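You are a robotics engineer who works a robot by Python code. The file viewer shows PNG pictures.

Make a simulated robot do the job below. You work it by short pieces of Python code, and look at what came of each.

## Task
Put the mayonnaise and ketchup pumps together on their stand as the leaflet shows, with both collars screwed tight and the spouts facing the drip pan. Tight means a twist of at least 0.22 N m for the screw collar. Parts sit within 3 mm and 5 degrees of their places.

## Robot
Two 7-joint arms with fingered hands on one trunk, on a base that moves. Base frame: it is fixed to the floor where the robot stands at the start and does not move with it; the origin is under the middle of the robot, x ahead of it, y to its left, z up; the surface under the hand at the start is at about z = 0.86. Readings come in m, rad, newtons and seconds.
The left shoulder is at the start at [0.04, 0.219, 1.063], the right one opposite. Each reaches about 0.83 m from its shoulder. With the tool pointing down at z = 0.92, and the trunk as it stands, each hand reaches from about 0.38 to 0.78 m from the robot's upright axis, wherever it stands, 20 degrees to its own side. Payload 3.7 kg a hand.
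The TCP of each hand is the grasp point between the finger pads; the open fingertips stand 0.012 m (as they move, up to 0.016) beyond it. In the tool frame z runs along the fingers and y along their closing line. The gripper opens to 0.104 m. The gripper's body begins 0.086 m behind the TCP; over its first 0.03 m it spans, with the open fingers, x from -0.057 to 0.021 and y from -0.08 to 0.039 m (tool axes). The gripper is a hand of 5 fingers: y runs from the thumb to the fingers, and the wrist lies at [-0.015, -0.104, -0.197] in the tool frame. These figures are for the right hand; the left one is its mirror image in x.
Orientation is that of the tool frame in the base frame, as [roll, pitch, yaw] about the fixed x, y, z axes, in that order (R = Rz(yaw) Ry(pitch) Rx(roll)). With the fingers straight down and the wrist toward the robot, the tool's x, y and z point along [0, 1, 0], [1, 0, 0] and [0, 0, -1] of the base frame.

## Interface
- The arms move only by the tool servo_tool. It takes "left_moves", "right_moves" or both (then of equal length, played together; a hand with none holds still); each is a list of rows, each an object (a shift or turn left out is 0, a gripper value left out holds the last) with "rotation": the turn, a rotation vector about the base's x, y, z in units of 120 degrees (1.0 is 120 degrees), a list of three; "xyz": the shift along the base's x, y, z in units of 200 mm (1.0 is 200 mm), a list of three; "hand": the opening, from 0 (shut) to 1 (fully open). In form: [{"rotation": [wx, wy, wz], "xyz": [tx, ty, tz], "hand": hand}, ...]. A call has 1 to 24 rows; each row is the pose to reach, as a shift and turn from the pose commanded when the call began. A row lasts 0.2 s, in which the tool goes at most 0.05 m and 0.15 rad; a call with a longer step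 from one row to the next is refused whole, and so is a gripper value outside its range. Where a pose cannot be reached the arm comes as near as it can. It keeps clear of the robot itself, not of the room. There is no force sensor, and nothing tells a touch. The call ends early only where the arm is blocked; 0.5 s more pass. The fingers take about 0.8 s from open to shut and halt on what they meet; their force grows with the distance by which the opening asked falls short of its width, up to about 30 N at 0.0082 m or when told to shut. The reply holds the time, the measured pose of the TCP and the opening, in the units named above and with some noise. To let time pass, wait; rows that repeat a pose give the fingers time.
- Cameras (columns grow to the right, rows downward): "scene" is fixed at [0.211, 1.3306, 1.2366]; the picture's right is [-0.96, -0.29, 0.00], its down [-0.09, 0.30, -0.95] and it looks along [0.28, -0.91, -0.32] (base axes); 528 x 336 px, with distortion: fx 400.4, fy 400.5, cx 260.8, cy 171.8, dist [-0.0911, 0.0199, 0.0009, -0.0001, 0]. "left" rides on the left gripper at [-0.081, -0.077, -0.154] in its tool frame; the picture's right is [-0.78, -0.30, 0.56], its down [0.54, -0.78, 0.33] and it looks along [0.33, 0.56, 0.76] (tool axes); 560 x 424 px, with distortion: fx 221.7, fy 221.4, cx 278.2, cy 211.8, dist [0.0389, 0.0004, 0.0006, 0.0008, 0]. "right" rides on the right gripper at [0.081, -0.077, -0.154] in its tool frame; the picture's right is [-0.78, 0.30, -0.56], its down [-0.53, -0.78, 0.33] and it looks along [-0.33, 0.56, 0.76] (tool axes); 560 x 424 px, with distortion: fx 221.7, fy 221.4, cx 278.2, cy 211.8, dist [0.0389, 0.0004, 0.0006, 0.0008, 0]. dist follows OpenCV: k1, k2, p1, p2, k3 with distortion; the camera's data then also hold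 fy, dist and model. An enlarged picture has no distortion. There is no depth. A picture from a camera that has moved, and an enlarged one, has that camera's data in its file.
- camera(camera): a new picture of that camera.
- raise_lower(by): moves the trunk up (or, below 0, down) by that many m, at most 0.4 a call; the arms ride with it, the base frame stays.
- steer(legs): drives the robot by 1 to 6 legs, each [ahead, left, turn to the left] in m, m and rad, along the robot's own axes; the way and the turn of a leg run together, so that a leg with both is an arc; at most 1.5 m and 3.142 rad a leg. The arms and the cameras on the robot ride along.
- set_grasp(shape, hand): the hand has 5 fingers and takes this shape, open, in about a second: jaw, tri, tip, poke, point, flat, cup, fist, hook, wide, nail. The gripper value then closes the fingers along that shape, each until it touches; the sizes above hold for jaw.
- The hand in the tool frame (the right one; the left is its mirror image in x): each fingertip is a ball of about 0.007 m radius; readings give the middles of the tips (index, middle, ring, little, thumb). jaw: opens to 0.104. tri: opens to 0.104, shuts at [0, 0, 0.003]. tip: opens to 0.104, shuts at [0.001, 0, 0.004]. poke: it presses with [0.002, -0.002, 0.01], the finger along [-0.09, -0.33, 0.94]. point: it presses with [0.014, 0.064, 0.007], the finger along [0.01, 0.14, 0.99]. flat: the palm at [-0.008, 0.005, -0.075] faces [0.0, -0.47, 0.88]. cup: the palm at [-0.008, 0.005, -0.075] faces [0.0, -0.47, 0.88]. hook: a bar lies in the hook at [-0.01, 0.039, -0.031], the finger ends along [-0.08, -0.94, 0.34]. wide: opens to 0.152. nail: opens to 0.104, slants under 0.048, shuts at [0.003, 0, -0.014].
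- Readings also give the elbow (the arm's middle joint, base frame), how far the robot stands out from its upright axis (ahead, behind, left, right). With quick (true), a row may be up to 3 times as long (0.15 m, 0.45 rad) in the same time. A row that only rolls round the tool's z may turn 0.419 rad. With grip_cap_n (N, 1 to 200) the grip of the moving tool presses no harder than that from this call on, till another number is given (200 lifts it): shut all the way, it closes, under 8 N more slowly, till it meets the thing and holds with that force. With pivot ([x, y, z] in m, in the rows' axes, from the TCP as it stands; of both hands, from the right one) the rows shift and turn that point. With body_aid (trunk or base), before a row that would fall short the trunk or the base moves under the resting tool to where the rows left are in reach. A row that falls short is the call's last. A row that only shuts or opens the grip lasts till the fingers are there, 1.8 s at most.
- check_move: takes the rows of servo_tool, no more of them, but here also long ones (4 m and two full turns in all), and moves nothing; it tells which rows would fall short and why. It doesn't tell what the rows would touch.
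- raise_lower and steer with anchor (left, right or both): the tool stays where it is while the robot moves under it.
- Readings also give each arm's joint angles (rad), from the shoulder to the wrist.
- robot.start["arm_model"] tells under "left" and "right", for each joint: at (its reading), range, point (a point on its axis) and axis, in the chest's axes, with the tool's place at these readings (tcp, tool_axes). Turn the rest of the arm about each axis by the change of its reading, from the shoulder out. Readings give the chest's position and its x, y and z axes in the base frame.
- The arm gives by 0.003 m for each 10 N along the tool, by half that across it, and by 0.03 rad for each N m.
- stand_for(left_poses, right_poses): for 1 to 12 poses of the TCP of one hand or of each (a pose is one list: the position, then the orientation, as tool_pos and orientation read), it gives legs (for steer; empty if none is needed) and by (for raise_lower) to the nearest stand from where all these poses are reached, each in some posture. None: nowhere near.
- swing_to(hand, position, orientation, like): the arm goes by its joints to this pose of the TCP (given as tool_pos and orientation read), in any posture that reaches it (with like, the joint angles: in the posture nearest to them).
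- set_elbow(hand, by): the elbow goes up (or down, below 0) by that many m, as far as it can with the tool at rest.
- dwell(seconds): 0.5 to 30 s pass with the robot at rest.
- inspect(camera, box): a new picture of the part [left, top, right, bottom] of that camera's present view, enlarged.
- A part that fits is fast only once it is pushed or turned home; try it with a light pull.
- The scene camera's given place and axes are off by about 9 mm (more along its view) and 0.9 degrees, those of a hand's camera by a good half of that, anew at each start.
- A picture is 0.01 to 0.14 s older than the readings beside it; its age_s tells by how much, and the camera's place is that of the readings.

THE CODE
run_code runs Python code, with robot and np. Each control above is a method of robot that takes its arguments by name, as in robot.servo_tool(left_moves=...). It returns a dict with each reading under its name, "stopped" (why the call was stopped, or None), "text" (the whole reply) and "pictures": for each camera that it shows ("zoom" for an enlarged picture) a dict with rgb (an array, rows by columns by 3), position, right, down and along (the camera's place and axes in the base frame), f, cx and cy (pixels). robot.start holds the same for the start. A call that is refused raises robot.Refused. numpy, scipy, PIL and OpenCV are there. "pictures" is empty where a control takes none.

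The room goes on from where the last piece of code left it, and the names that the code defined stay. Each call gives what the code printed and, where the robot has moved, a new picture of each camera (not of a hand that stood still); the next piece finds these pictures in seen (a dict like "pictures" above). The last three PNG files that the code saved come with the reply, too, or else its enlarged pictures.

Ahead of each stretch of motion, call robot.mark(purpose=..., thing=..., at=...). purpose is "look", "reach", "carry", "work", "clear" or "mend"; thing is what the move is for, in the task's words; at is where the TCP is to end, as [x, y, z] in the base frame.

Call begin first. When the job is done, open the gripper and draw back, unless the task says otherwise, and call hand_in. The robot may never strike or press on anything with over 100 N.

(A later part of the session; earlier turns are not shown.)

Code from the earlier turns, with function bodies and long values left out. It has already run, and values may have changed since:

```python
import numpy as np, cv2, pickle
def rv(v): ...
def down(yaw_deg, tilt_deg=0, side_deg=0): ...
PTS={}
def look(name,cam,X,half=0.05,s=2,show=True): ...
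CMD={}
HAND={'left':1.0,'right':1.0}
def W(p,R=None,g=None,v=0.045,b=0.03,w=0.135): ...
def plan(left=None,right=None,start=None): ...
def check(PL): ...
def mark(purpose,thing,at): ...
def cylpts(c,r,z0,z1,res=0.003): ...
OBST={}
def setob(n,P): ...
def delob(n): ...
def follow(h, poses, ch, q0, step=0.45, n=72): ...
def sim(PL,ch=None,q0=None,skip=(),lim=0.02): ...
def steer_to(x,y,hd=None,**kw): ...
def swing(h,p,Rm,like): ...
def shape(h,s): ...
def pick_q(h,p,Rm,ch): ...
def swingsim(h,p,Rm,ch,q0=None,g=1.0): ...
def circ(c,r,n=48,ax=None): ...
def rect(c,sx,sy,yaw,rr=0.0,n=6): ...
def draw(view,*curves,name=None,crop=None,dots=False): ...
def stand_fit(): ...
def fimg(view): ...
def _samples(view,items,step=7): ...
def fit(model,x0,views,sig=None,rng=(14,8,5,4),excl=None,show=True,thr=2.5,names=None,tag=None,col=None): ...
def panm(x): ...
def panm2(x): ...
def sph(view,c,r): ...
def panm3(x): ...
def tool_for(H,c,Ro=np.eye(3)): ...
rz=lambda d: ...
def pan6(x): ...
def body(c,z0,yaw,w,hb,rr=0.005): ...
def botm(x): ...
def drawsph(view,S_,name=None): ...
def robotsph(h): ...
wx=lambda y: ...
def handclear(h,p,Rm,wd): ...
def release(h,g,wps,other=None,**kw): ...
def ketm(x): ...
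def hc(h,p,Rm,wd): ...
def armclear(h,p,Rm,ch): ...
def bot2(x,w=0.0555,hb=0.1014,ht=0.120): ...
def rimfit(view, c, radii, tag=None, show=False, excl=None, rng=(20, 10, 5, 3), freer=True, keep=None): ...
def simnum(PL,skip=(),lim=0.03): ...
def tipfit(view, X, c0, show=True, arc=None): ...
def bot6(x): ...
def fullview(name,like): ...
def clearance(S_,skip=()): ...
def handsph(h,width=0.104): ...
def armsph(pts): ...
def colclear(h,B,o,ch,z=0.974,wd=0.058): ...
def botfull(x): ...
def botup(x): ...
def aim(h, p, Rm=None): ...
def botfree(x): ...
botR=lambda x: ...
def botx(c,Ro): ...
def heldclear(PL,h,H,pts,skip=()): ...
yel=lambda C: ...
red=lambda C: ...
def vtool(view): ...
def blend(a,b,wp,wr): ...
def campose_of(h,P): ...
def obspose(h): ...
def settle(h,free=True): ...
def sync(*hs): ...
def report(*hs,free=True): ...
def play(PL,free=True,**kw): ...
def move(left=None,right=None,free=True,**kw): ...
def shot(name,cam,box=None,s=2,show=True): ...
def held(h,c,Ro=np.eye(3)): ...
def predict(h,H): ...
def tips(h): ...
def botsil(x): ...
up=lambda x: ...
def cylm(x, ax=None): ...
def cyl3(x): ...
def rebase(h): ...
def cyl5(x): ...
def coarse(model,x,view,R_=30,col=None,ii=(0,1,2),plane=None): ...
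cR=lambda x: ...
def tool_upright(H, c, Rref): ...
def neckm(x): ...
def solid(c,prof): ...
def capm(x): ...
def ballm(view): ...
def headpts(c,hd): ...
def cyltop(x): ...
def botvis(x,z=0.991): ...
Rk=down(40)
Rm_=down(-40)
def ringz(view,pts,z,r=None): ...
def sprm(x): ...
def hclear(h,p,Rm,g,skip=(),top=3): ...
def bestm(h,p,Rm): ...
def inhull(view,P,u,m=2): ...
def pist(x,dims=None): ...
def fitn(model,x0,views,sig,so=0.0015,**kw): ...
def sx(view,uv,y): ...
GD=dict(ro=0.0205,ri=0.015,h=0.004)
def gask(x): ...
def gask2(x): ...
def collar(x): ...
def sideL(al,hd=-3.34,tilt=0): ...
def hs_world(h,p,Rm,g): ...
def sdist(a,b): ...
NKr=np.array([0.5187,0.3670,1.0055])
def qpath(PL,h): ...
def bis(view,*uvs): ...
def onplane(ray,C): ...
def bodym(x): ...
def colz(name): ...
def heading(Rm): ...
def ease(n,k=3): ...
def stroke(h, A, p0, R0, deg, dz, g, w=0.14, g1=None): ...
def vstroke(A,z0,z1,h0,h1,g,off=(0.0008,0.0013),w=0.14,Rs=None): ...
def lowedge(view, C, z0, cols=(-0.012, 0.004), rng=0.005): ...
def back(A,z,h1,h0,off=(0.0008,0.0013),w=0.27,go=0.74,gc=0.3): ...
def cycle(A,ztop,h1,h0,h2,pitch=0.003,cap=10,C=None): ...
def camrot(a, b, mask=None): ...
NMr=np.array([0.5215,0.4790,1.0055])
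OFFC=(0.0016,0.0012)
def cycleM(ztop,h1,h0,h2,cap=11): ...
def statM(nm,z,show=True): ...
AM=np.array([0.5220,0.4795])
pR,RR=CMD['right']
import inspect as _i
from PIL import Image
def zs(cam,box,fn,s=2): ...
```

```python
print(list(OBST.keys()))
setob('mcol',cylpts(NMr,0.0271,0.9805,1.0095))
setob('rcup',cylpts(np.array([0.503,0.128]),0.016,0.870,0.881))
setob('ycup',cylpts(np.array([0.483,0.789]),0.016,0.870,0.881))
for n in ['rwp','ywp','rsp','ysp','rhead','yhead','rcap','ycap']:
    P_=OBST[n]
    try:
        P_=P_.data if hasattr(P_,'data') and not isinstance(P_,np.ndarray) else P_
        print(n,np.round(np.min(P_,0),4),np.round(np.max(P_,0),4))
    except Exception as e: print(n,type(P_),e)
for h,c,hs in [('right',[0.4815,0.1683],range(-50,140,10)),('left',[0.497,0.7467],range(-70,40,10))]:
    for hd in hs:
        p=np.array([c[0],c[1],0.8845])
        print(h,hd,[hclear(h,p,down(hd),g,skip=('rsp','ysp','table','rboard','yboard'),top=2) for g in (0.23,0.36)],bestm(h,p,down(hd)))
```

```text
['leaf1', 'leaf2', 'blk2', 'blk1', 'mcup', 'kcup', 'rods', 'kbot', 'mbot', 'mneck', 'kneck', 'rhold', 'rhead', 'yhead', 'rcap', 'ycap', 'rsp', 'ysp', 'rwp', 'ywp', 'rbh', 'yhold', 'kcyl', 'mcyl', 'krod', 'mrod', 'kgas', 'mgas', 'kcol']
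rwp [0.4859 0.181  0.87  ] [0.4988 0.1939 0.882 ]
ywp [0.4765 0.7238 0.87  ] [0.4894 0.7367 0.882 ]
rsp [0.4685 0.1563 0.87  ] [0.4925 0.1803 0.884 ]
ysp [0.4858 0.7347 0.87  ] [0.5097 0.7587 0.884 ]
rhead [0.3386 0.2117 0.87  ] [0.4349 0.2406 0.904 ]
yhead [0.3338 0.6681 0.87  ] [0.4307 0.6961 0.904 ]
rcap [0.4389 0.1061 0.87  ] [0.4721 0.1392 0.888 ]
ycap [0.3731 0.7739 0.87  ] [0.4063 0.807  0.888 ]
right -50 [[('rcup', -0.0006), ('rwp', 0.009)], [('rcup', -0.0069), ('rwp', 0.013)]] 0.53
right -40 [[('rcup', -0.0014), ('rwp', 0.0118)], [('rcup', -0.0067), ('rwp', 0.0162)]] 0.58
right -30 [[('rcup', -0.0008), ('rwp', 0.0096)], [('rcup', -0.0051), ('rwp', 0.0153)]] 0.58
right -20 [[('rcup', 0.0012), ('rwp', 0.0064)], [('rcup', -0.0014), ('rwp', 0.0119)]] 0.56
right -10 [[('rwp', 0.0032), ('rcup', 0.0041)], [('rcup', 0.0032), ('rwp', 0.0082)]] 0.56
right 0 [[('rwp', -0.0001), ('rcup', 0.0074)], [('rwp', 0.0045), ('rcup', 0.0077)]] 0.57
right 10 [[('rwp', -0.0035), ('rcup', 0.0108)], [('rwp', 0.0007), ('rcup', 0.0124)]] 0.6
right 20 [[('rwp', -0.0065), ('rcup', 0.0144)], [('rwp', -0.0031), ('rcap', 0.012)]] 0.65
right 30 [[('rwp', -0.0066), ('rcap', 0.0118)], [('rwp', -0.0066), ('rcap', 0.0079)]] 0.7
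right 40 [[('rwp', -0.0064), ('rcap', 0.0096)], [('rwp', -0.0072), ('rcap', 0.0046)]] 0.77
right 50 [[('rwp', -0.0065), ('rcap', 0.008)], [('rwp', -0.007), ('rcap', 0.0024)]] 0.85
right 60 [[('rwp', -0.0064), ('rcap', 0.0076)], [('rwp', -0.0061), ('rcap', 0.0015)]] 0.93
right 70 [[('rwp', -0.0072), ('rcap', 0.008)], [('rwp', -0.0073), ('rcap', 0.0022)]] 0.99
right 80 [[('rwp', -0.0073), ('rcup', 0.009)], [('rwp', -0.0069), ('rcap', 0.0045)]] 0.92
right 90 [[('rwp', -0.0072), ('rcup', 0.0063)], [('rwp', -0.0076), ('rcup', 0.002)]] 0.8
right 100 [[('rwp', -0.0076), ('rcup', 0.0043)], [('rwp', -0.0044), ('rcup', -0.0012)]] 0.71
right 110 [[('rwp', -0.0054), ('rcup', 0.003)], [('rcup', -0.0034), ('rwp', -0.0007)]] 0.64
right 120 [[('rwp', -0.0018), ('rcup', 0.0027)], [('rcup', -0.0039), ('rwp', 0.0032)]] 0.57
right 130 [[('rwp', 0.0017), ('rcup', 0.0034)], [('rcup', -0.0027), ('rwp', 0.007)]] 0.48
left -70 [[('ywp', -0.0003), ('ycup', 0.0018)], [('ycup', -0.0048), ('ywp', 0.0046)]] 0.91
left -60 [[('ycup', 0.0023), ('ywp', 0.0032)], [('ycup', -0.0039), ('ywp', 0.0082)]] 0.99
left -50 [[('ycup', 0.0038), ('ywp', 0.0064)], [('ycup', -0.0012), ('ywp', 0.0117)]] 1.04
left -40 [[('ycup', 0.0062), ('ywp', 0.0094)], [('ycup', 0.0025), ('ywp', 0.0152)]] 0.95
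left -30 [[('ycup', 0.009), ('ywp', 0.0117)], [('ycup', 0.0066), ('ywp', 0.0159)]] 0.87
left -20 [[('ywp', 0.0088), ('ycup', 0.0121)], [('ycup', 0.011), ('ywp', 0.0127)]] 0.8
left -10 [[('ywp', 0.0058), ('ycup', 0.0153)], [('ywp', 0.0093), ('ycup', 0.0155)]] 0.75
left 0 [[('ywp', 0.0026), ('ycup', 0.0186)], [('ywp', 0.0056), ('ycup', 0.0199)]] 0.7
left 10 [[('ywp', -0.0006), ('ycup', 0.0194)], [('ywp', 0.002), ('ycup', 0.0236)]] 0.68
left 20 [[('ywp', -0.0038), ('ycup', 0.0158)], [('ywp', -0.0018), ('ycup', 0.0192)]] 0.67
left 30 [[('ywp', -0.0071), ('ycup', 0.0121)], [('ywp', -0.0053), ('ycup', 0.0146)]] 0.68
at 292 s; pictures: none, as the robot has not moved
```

```python
pr,Rr0=CMD['right'][0].copy(),CMD['right'][1].copy()
pl,Rl0=CMD['left'][0].copy(),CMD['left'][1].copy()
Rsr=down(-10); Rsl=down(-25)
SPr=np.array([0.4815,0.1683]); SPl=np.array([0.497,0.7467])
PL=plan(right=[W(pr+[0,0,0.09],Rr0,0.68,v=0.035,b=0.012),W([0.495,0.30,1.085],Rsr,0.45,b=0.05),W([0.4815,0.175,0.98],Rsr,0.38,b=0.04),W([*SPr,0.922],Rsr,0.38,v=0.03)],
        left=[W(pl,Rl0,0.8),W(pl-Rl0[:,2]*0.085+[0,0,0.012],Rl0,0.8,v=0.03,b=0.03),W([0.50,0.70,1.0],Rsl,0.42,b=0.04),W([*SPl,0.922],Rsl,0.38,v=0.03)])
for h in PL: print(h,len(PL[h]),[ (np.round(p,3).tolist(),round(g,2)) for p,R_,g in PL[h]][:30])
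print(check(PL)); print(sim(PL)); print(simnum(PL))
print(np.round(qpath(PL,'left'),2))
```

```text
left 19 [([0.522, 0.483, 0.937], np.float64(0.41)), ([0.522, 0.483, 0.937], np.float64(0.67)), ([0.524, 0.497, 0.944], np.float64(0.8)), ([0.529, 0.523, 0.957], np.float64(0.8)), ([0.532, 0.549, 0.969], np.float64(0.8)), ([0.532, 0.568, 0.976], np.float64(0.78)), ([0.53, 0.582, 0.98], np.float64(0.75)), ([0.527, 0.596, 0.982], np.float64(0.71)), ([0.523, 0.61, 0.985], np.float64(0.67)), ([0.519, 0.625, 0.987], np.float64(0.63)), ([0.516, 0.639, 0.99], np.float64(0.59)), ([0.512, 0.653, 0.992], np.float64(0.55)), ([0.508, 0.667, 0.994], np.float64(0.51)), ([0.505, 0.68, 0.994], np.float64(0.47)), ([0.503, 0.692, 0.991], np.float64(0.43)), ([0.5, 0.709, 0.98], np.float64(0.41)), ([0.498, 0.726, 0.957], np.float64(0.4)), ([0.497, 0.74, 0.933], np.float64(0.39)), ([0.497, 0.747, 0.922], np.float64(0.38))]
right 19 [([0.52, 0.479, 1.007], np.float64(0.68)), ([0.52, 0.479, 1.024], np.float64(0.68)), ([0.52, 0.479, 1.049], np.float64(0.68)), ([0.52, 0.479, 1.074], np.float64(0.68)), ([0.518, 0.464, 1.089], np.float64(0.66)), ([0.514, 0.433, 1.088], np.float64(0.62)), ([0.509, 0.402, 1.087], np.float64(0.58)), ([0.505, 0.37, 1.087], np.float64(0.54)), ([0.501, 0.339, 1.086], np.float64(0.5)), ([0.496, 0.308, 1.079], np.float64(0.46)), ([0.493, 0.28, 1.066], np.float64(0.44)), ([0.49, 0.255, 1.047], np.float64(0.42)), ([0.487, 0.23, 1.027], np.float64(0.41)), ([0.485, 0.206, 1.006], np.float64(0.4)), ([0.483, 0.185, 0.986], np.float64(0.38)), ([0.482, 0.175, 0.967], np.float64(0.38)), ([0.482, 0.171, 0.946], np.float64(0.38)), ([0.482, 0.169, 0.929], np.float64(0.38)), ([0.482, 0.168, 0.922], np.float64(0.38))]
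19 rows: every row is in reach
None
left 19 rows margin 0.71 q [ 0.73  1.08 -0.75  1.72  1.2  -1.02  0.04] {('hand', 'mcup'): (0.016, 0), ('hand', 'mbot'): (-0.006, 0)}
right 19 rows margin 0.38 q [ 1.78  0.98 -2.14  2.    0.79 -1.01  1.53] {('hand', 'mbot'): (0.019, 0), ('hand', 'mneck'): (0.014, 0), ('hand', 'mcyl'): (0.012, 0), ('hand', 'mrod'): (0.015, 0), ('hand', 'mgas'): (0.014, 0), ('hand', 'mcol'): (0.007, 0)}
  arm-arm 0.039 at 0
{'left': array([ 0.7346,  1.0766, -0.7537,  1.724 ,  1.198 , -1.0175,  0.0367]), 'right': array([ 1.7778,  0.9753, -2.1435,  1.9981,  0.7909, -1.0149,  1.5308])}
left err 0.0000 [ 1.25  1.19 -1.46  1.72  1.34 -0.77  0.14] [0.15  0.934 1.17 ] {('hand', 'mcup'): (0.016, 0), ('hand', 'mbot'): (-0.006, 0), ('hand', 'mneck'): (0.021, 0), ('hand', 'ysp'): (0.026, 18), ('hand', 'mcol'): (0.025, 0)}
right err 0.0000 [ 1.49  1.04 -1.78  2.    0.76 -1.14  1.39] [ 0.204 -0.055  1.19 ] {('hand', 'mbot'): (0.019, 0), ('hand', 'mneck'): (0.014, 0), ('hand', 'rsp'): (0.027, 18), ('hand', 'rwp'): (0.029, 18), ('hand', 'mcyl'): (0.012, 0), ('hand', 'krod'): (0.022, 7), ('hand', 'mrod'): (0.015, 0), ('hand', 'mgas'): (0.014, 0), ('hand', 'mcol'): (0.007, 0), ('hand', 'rcup'): (0.027, 18)}
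None
Traceback (most recent call last):
  File "code207", line 9, in <module>
    print(np.round(qpath(PL,'left'),2))
          ~~~~~~~~^^^^^^^^^^^^^^^^^^^^
ValueError: setting an array element with a sequence. The requested array has an inhomogeneous shape after 2 dimensions. The detected shape was (2, 19) + inhomogeneous part.
at 292 s; pictures: scene
```

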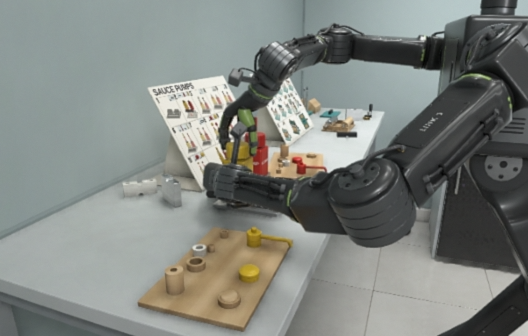

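```python
PL['left']=[(pl,Rl0,0.62),(pl,Rl0,0.8),(pl,Rl0,0.8)]+PL['left'][2:]
PL['right']=PL['right']+[PL['right'][-1]]
mark('reach','spacer rings',[*SPr,0.922])
play(PL)
report('left','right')
vr=look('spr1','right',np.array([*SPr,0.88]),half=0.04); vl=look('spl1','left',np.array([*SPl,0.88]),half=0.04)
```

```text
left p [0.497  0.747  0.9222] err mm [0.  0.7 0.4] mrad [-3.6 -0.7  5.6] w 0.0396 q [ 1.21  1.18 -1.41  1.72  1.33 -0.77  0.13]
right p [0.4819 0.1687 0.9217] err mm [ 1.1  1.  -0.7] mrad [-3.1 -0.4 -0.4] w 0.0395 q [ 1.48  1.03 -1.78  1.99  0.75 -1.13  1.39]
left p [0.497  0.747  0.9222] err mm [0.  0.7 0.4] mrad [-3.3 -0.7  5.2] w 0.0396 q [ 1.21  1.18 -1.41  1.72  1.33 -0.77  0.13]
right p [0.482  0.1687 0.9217] err mm [ 1.   0.9 -0.7] mrad [-2.9 -0.4 -0.3] w 0.0395 q [ 1.48  1.03 -1.78  1.99  0.75 -1.13  1.39]
at 297 s; pictures: scene, right, left, spr1.png, spl1.png
```

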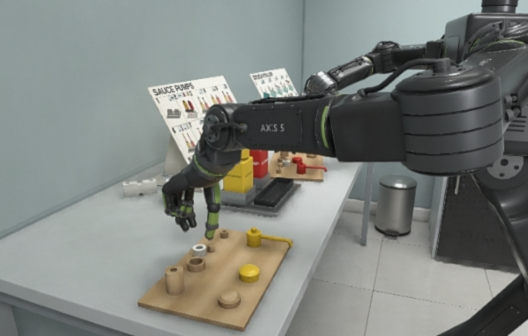

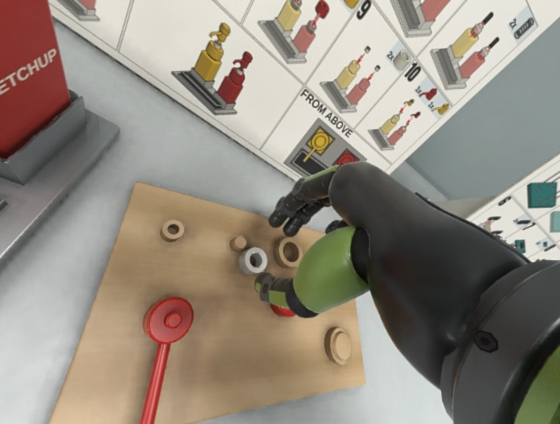

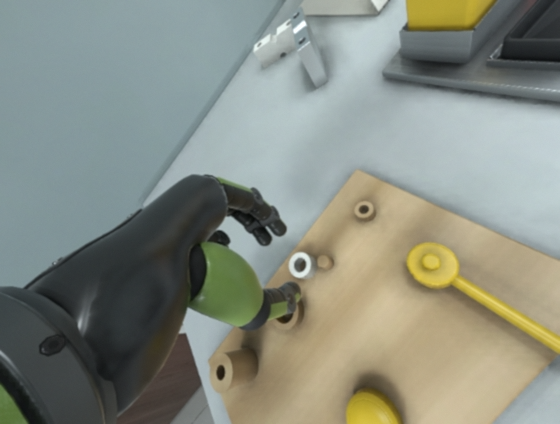

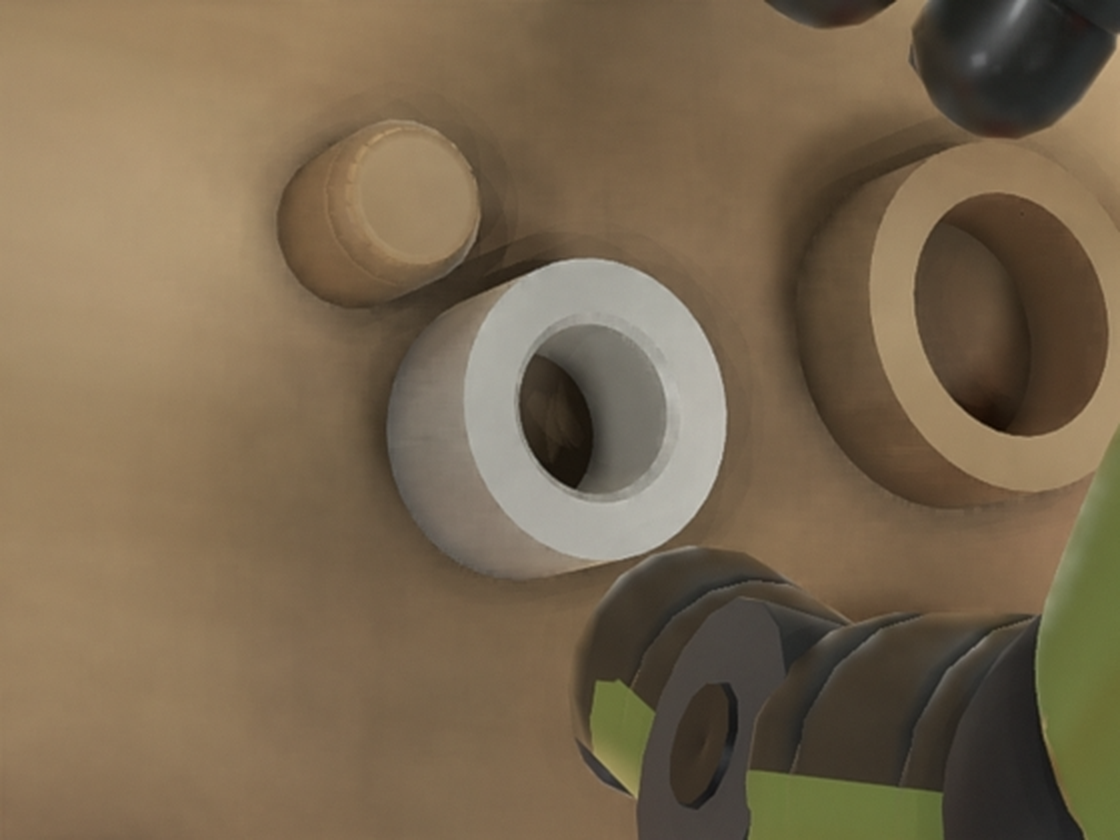

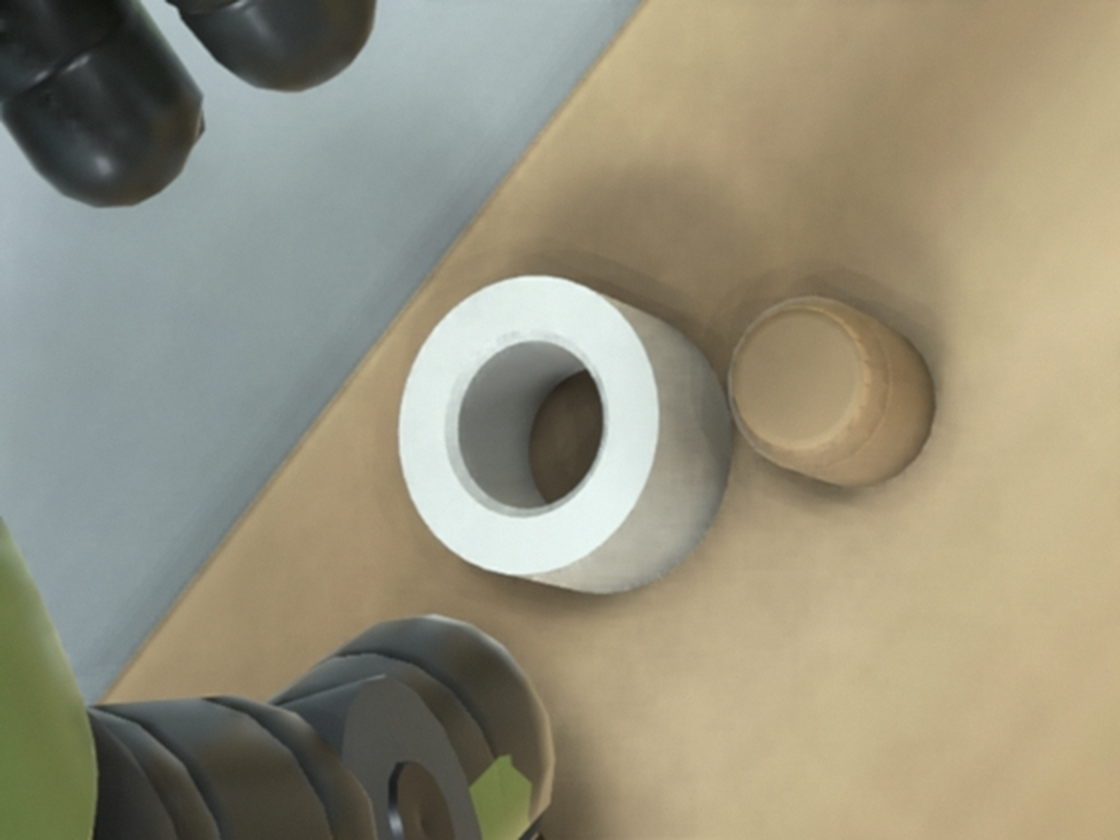

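```python
print(ringz('spr1',[(585,258),(726,420),(610,561),(465,400),(500,297),(690,315),(690,520),(510,510)],0.884))
print(ringz('spr1',[(590,313),(680,420),(600,502),(515,400)],0.884))
print(ringz('spl1',[(535,275),(659,410),(520,575),(399,430),(440,318),(622,312),(620,520),(430,525)],0.884))
print(ringz('spl1',[(532,333),(606,420),(525,518),(446,425)],0.884))
print('peg',ringz('spr1',[(410,130),(475,195),(420,260),(358,195)],0.882))
zs('right',[275,85,385,185],'/tmp/z1.png')
zs('right',[160,10,280,130],'/tmp/z2.png')
import dis
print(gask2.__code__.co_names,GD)
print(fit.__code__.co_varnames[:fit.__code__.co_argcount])
print([ (type(c),np.shape(c[0]) if isinstance(c,tuple) else np.shape(c)) for c in gask2(np.array([0.48,0.168,0.87,0,0]))])
```

```text
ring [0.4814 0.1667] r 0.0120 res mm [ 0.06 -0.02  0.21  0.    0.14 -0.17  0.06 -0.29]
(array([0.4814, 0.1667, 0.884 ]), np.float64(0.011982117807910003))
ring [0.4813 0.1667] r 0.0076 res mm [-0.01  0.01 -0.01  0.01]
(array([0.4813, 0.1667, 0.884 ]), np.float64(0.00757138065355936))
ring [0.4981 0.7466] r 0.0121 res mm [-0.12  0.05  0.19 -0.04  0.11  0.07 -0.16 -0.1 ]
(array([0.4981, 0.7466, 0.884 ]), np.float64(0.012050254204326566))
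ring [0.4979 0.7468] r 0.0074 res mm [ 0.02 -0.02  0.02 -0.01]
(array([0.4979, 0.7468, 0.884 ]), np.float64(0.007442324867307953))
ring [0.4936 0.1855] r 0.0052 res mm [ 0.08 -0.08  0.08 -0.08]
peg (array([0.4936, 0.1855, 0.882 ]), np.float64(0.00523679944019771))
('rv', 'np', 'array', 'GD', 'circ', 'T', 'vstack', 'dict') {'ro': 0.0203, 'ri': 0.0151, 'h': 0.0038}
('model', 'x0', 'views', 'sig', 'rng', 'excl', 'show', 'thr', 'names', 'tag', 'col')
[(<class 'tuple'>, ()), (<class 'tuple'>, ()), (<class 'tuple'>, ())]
at 297 s; pictures: z1.png, z2.png
```

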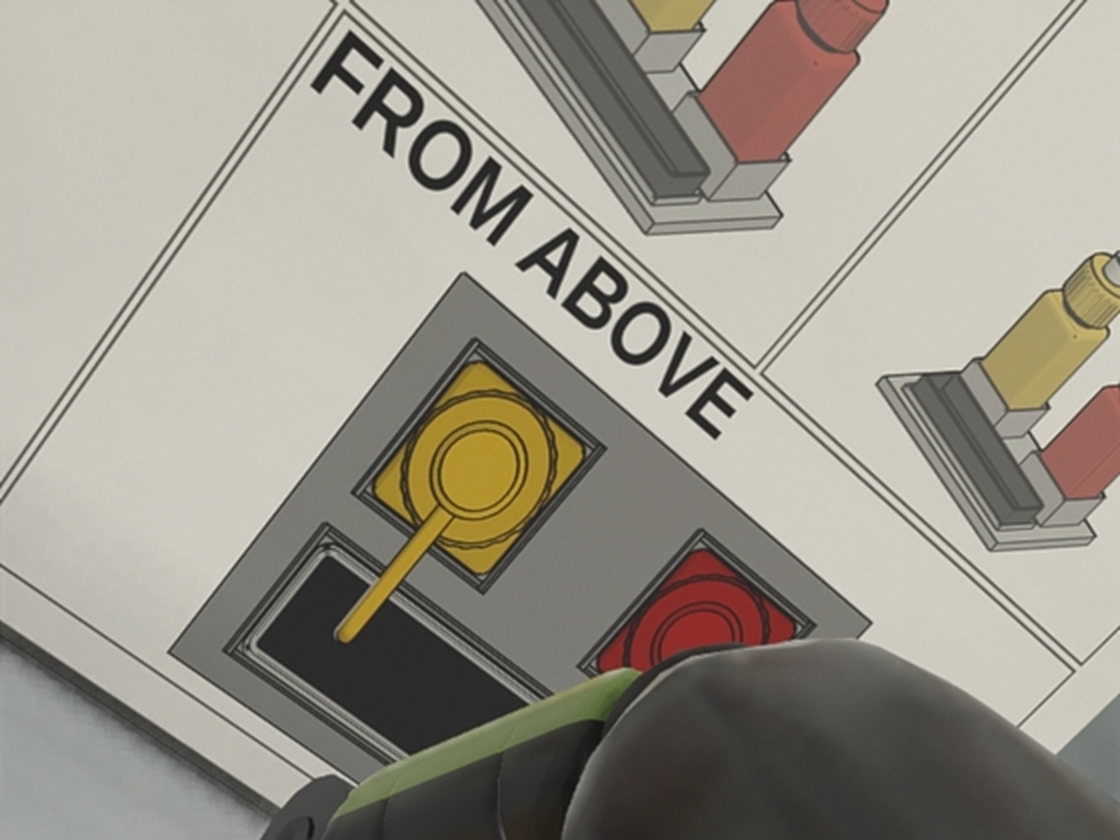

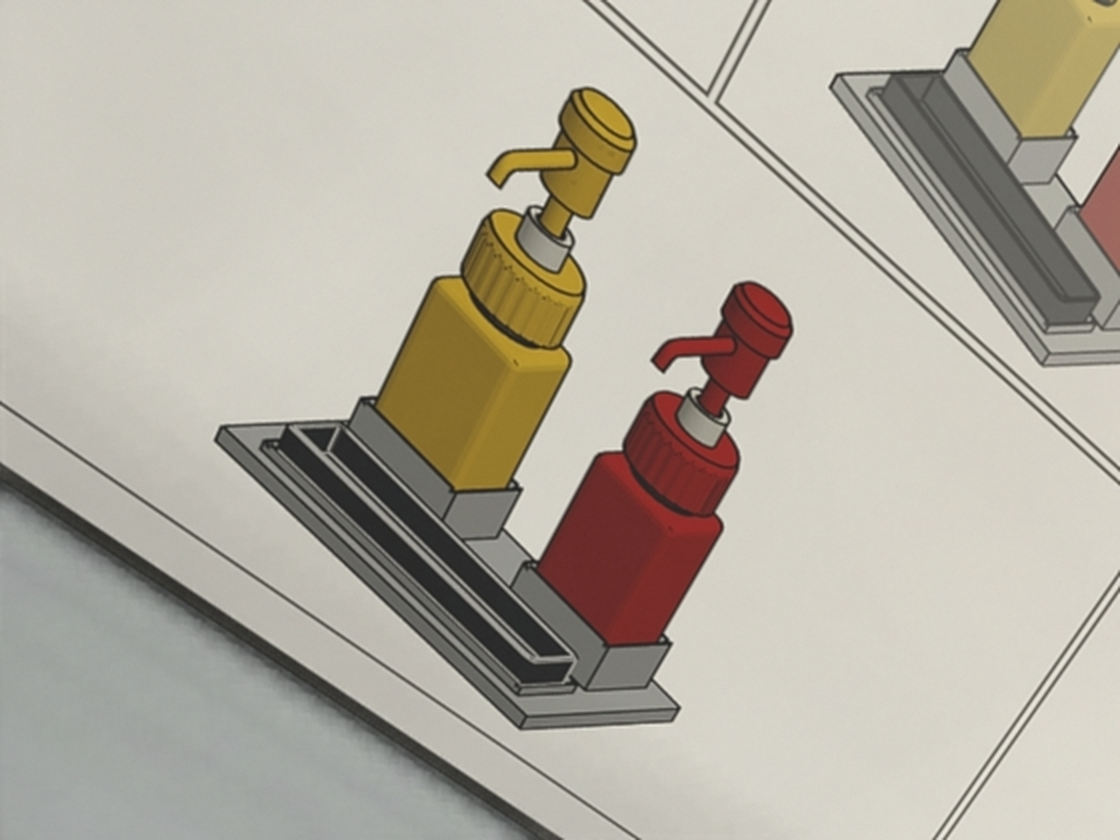

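```python
SPr=np.array([0.4814,0.1667]); SPl=np.array([0.498,0.7467])
gr=np.array([*SPr,0.8848])-Rsr@np.array([0.001,0.0015,0])-np.array([0.0005,0.0005,0]); gl=np.array([*SPl,0.8842])-Rsl@np.array([0,-0.0005,0])
print(gr,gl,hclear('right',gr,Rsr,0.36,skip=('rsp',)),hclear('left',gl,Rsl,0.36,skip=('ysp',)))
mark('reach','spacer rings',gr.tolist())
PL=plan(right=[W(gr+[0,0,0.018],Rsr,0.36,v=0.02,b=0.008),W(gr,Rsr,0.36,v=0.012)],left=[W(gl+[0,0,0.018],Rsl,0.36,v=0.02,b=0.008),W(gl,Rsl,0.36,v=0.012)])
play(PL)
play({'right':[(gr,Rsr,0.08)],'left':[(gl,Rsl,0.08)]},free=False,grip_cap_n=6)
report('left','right',free=False)
vr=look('spr2','right',np.array([*SPr,0.88]),half=0.04); vl=look('spl2','left',np.array([*SPl,0.88]),half=0.04)
print(tips('right'),tips('left'))
```

```text
[0.4792 0.1655 0.8848] [0.4985 0.7465 0.8842] [('rcup', 0.0001), ('rwp', 0.009), ('rcap', 0.0227)] [('ycup', 0.0087), ('ywp', 0.0137), ('yhold', 0.0582)]
left p [0.498  0.7465 0.8841] err mm [-1.   0.1 -0.2] mrad [-3.1 -0.6  5.4] w 0.0382 q [ 1.14  1.15 -1.43  1.66  1.29 -0.69  0.13]
right p [0.4792 0.1655 0.8846] err mm [-0.   0.1 -0.6] mrad [-4.5  1.3 -1.2] w 0.0375 q [ 1.4   1.02 -1.8   1.95  0.65 -1.08  1.44]
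right p [0.4794 0.1655 0.8847] err mm [ 0.1  0.1 -0.1] mrad [-3.5 -0.2 -2.4] w 0.0165 q [ 1.4   1.02 -1.8   1.95  0.65 -1.08  1.44]
left p [0.4972 0.7467 0.8842] err mm [-1.2  0.3  0. ] mrad [-3.4 -0.1  5.6] w 0.0185 q [ 1.14  1.15 -1.43  1.66  1.29 -0.69  0.13]
left p [0.4972 0.7467 0.8842] err mm [-1.2  0.3  0. ] mrad [-3.4 -0.1  5.6] w 0.0185 q [ 1.14  1.15 -1.43  1.66  1.29 -0.69  0.13]
right p [0.4794 0.1655 0.8847] err mm [ 0.1  0.1 -0.1] mrad [-3.5 -0.2 -2.4] w 0.0165 q [ 1.4   1.02 -1.8   1.95  0.65 -1.08  1.44]
right tips tool [[0.0092, 0.0149, 0.0042], [-0.0077, 0.0129, 0.004], [-0.0003, -0.0171, 0.0026]]
left tips tool [[-0.0089, 0.0143, 0.0041], [0.0091, 0.0147, 0.003], [-0.0001, -0.0169, 0.0015]]
[[0.4956 0.172  0.8805]
 [0.4907 0.1557 0.8808]
 [0.4677 0.1416 0.9447]
 [0.465  0.1316 0.9511]
 [0.4625 0.1682 0.8821]] [[0.5065 0.7327 0.8802]
 [0.5144 0.7489 0.8812]
 [0.5009 0.773  0.9439]
 [0.5053 0.7823 0.95  ]
 [0.4818 0.7537 0.8827]]
at 300 s; pictures: scene, right, left, spr2.png, spl2.png
```

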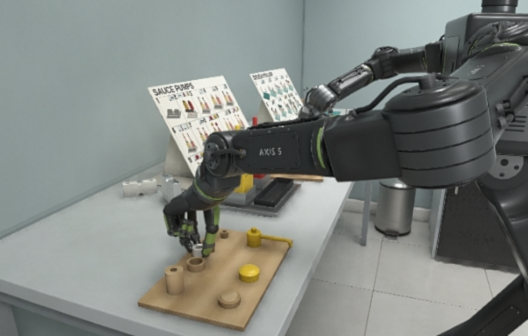

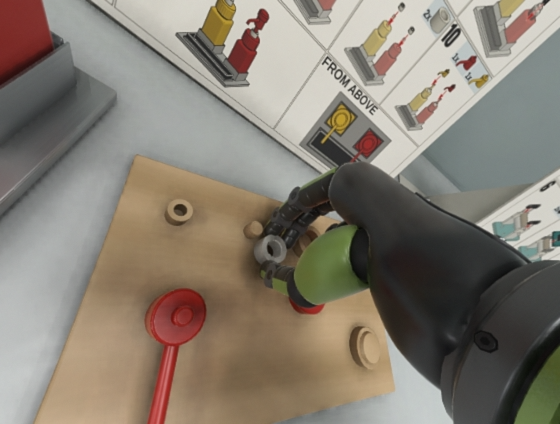

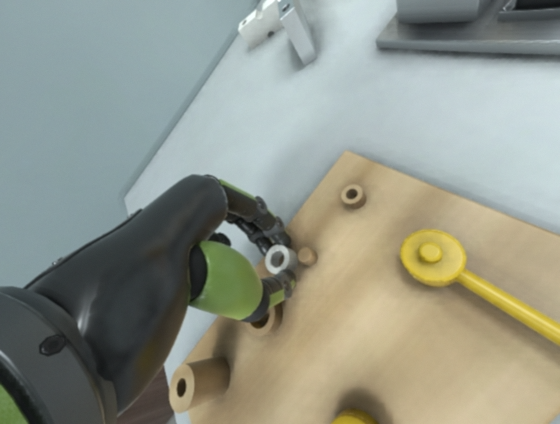

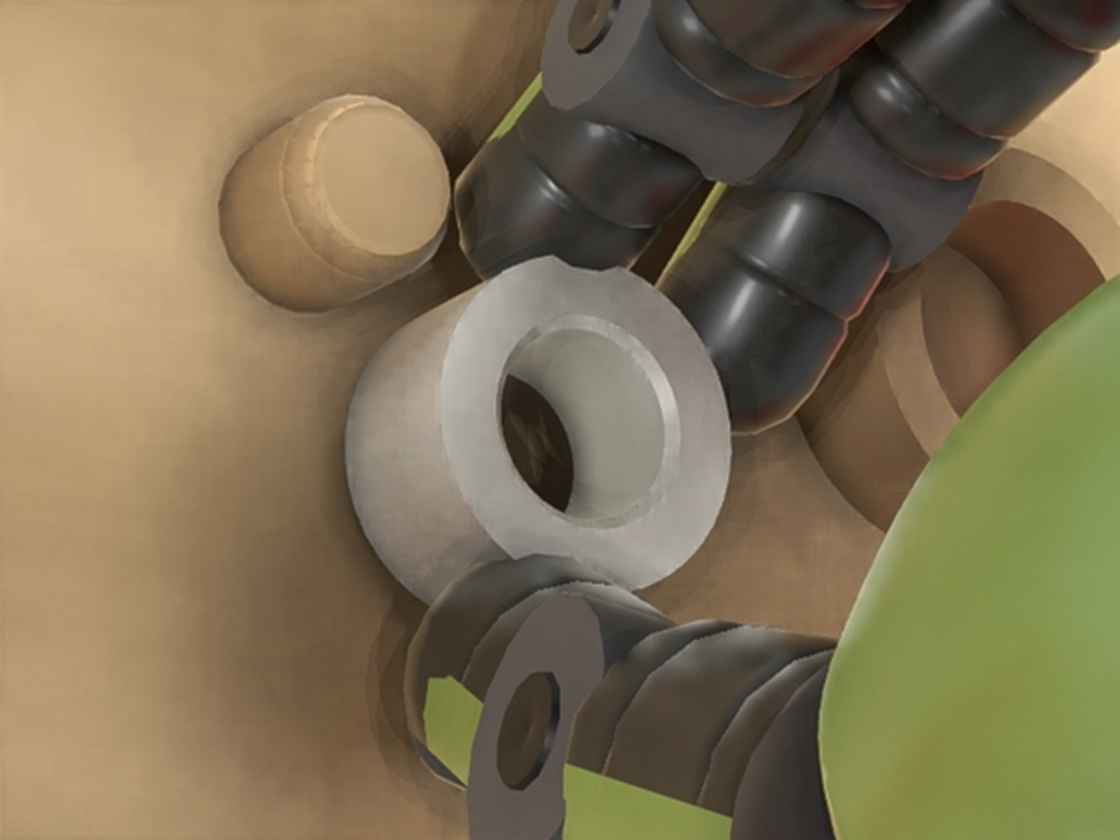

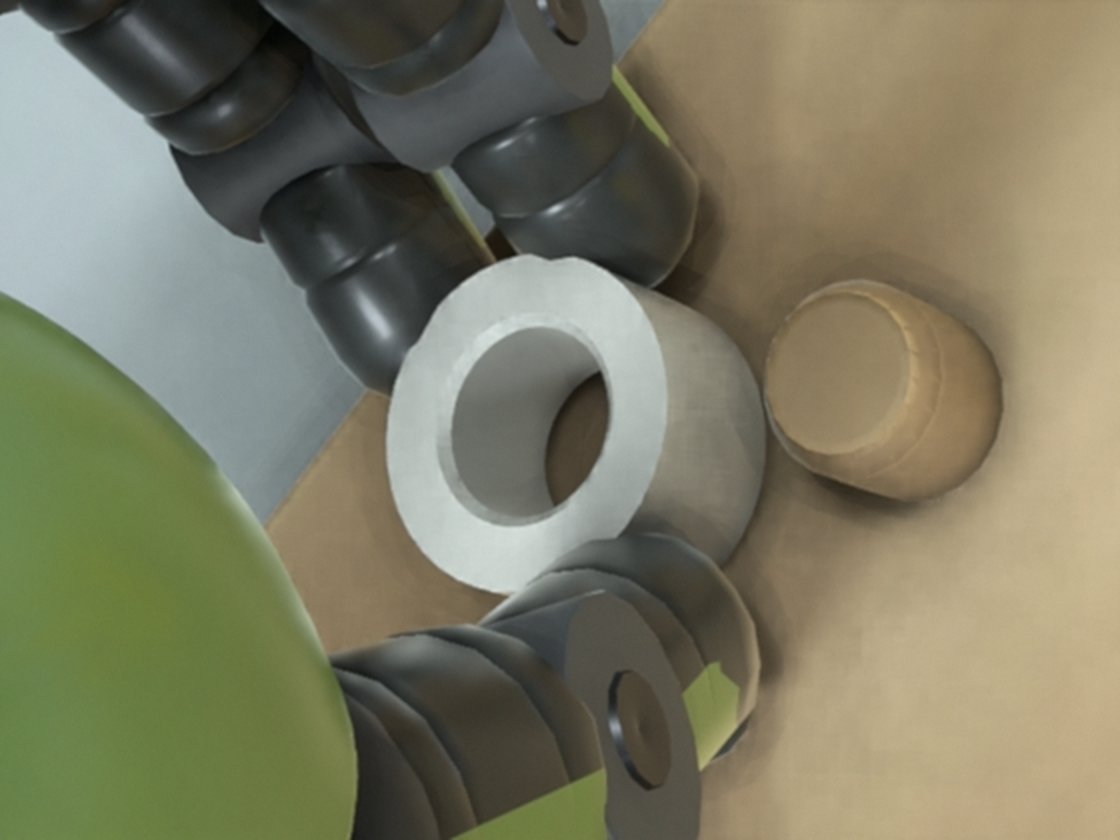

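```python
for c in gask2(np.array([0.48,0.168,0.87,0,0])):
    print([ (e if isinstance(e,str) else (np.shape(e), np.round(np.mean(e,0),4).tolist() if isinstance(e,np.ndarray) else e)) for e in c])
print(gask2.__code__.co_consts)
for c in collar(np.array([0.48,0.168,0.87,0,0])):
    print([ (e if isinstance(e,str) else (np.shape(e), np.round(np.mean(e,0),4).tolist() if isinstance(e,np.ndarray) else e)) for e in c])
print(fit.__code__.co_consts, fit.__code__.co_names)
print(fit.__doc__)
```

```text
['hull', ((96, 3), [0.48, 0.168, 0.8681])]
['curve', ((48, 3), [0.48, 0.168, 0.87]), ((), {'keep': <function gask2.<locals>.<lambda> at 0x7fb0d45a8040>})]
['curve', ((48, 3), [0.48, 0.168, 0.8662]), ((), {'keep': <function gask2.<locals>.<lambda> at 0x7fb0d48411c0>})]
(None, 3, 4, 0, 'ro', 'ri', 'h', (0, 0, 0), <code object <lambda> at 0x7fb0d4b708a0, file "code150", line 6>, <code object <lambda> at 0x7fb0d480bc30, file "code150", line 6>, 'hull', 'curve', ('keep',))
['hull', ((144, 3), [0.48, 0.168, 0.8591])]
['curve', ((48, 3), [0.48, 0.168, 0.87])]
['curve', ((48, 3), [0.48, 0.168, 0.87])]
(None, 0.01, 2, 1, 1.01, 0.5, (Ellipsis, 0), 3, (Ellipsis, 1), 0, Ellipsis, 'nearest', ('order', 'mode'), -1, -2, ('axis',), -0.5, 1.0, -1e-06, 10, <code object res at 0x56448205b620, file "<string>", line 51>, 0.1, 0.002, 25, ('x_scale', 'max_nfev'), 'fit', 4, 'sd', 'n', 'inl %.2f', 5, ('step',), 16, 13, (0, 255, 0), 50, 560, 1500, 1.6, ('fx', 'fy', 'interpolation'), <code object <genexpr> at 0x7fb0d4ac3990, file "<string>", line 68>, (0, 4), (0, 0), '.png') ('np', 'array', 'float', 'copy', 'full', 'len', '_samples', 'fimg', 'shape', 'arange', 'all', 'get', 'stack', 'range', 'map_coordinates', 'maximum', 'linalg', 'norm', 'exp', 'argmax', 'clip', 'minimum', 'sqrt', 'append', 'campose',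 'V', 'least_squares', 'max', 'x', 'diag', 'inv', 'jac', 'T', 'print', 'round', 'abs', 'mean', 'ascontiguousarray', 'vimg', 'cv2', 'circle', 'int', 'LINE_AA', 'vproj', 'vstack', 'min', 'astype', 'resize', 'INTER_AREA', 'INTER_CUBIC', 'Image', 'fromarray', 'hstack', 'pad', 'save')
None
at 300 s; pictures: none, as the robot has not moved
```

```python
SD={'ro':0.012,'ri':0.0068,'rc':0.00755,'h':0.014}
def spac(x):
    Ro=rv([x[3],x[4],0]); c=np.array(x[:3])
    f=lambda r,z:(circ([0,0,z],r)@Ro.T)+c
    return [('hull',np.vstack([f(SD['ro'],0),f(SD['ro'],-SD['h'])])),('curve',f(SD['ro'],0)),('curve',f(SD['rc'],0))]
a=fit(spac,[0.4814,0.1667,0.884,0,0],['spr1'],sig=[0.003,0.003,0.0001,0.1,0.1],rng=(8,5,4),tag='f1')
b=fit(spac,[0.4805,0.1667,0.884,0,0],['spr2'],sig=[0.003,0.003,0.0001,0.1,0.1],rng=(10,6,4),tag='f2')
c=fit(spac,[0.498,0.7467,0.884,0,0],['spl1'],sig=[0.003,0.003,0.0001,0.1,0.1],rng=(8,5,4),show=False)
d=fit(spac,[0.498,0.7467,0.884,0,0],['spl2'],sig=[0.003,0.003,0.0001,0.1,0.1],rng=(10,6,4),tag='f3')
print(a,b,c,d)
```

```text
f1 [ 0.4812  0.1669  0.8842 -0.0027 -0.0082] sd [0.     0.0001 0.0001 0.0036 0.0036] n [332] inl 0.78
f2 [ 0.481   0.1674  0.8842 -0.0345  0.0052] sd [0.     0.0001 0.0001 0.0031 0.0037] n [345] inl 0.64
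fit [ 0.4979  0.7466  0.8841  0.0064 -0.0072] sd [0.0001 0.     0.0001 0.0034 0.0031] n [325] inl 0.93
f3 [ 0.4983  0.7476  0.8841  0.0077 -0.0065] sd [0.0001 0.     0.0001 0.0039 0.0036] n [259] inl 0.60
[ 0.4812  0.1669  0.8842 -0.0027 -0.0082] [ 0.481   0.1674  0.8842 -0.0345  0.0052] [ 0.4979  0.7466  0.8841  0.0064 -0.0072] [ 0.4983  0.7476  0.8841  0.0077 -0.0065]
at 300 s; pictures: f1.png, f2.png, f3.png
```

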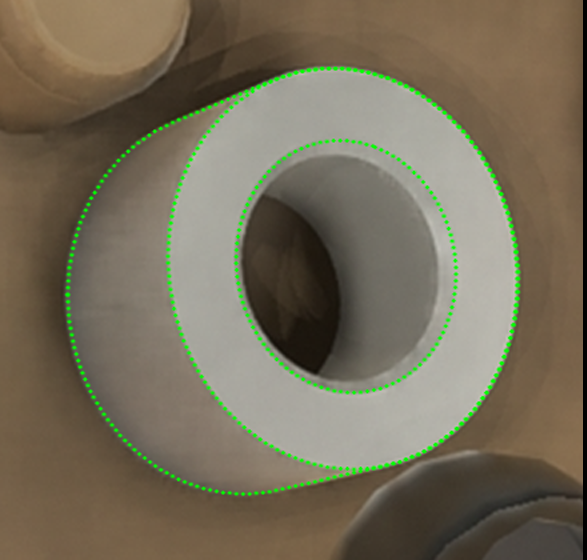

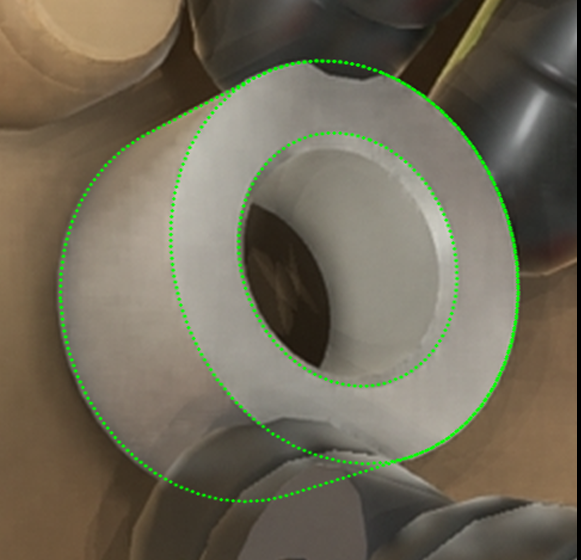

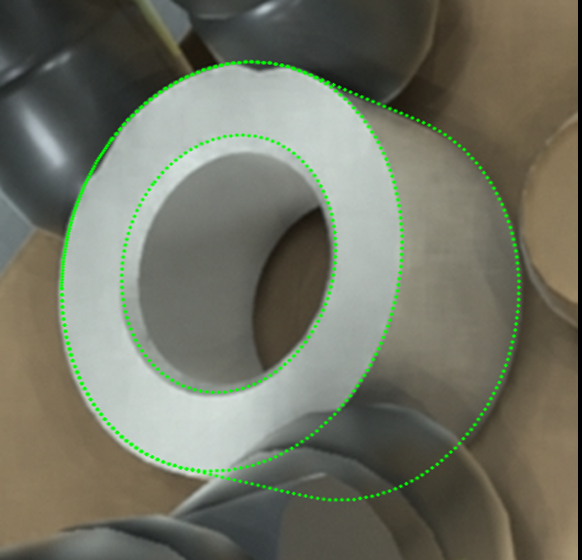

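```python
HSP=held('right',b[:3],rv([b[3],b[4],0])); HSPL=held('left',d[:3],rv([d[3],d[4],0]))
print(HSP,HSPL)
delob('rsp'); delob('ysp')
tgt=np.array([*NKr[:2],1.053+0.012+0.014])
pk=tgt-Rk@HSP[0]
pw=np.array([0.505,0.665,1.085])
PL=plan(right=[W(gr+[0,0,0.03],Rsr,v=0.015,b=0.015),W([0.50,0.25,1.075],down(20),b=0.06),W(pk+[0,-0.03,0.012],Rk,b=0.02),W(pk,Rk,v=0.02)],
        left=[W(gl+[0,0,0.03],Rsl,v=0.015,b=0.015),W([0.50,0.725,1.04],down(-35),v=0.03,b=0.04),W(pw,Rm_,v=0.03)])
print(check(PL)); simnum(PL)
```

```text
(array([0.0022, 0.0013, 0.0005]), array([[ 0.1759,  0.9839,  0.0315],
       [ 0.9844, -0.176 , -0.0001],
       [ 0.0054,  0.031 , -0.9995]])) (array([0.0013, 0.0006, 0.0001]), array([[ 0.4174,  0.9086, -0.0127],
       [ 0.9087, -0.4175, -0.0012],
       [-0.0064, -0.0111, -0.9999]]))
12 rows: every row is in reach
None
left err 0.0000 [ 1.51  1.02 -1.27  1.7   1.59 -1.17 -0.02] [0.201 0.905 1.21 ] {('hand', 'ywp'): (0.009, 0), ('hand', 'ycup'): (0.016, 0)}
right err 0.0000 [ 1.74  0.62 -1.6   1.68  1.46 -1.03  0.43] [0.29  0.04  1.258] {('hand', 'rcap'): (0.022, 0), ('hand', 'rwp'): (0.006, 0), ('hand', 'krod'): (0.014, 11), ('hand', 'rcup'): (0.01, 0)}
at 300 s; pictures: scene
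```

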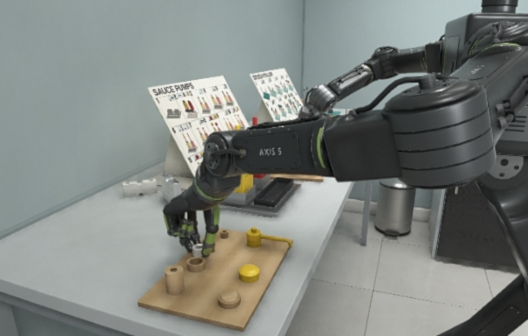

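```python
mark('carry','spacer ring',pk.tolist())
play(PL)
X=np.array([*NKr[:2],1.06])
look('k9r','right',X,half=0.04); look('k9s','scene',X,half=0.05); look('k9l','left',X,half=0.05)
print(predict('right',HSP))
```

```text
left p [0.5043 0.6653 1.0847] err mm [-1.7  0.7 -0.7] mrad [-0.8  3.4  0.5] w 0.0167 q [ 1.53  1.02 -1.29  1.72  1.59 -1.17 -0.01]
right p [0.5181 0.3641 1.0795] err mm [-2.4 -1.   0. ] mrad [-3.  -0.6 -0.1] w 0.0154 q [ 1.74  0.64 -1.6   1.7   1.45 -1.03  0.44]
(array([0.5177, 0.3666, 1.079 ]), array([[ 0.6411, -0.7672, -0.0208],
       [ 0.7675,  0.6406,  0.0263],
       [-0.0069, -0.0328,  0.9994]]))
at 303 s; pictures: scene, right, left, k9r.png, k9s.png, k9l.png
```

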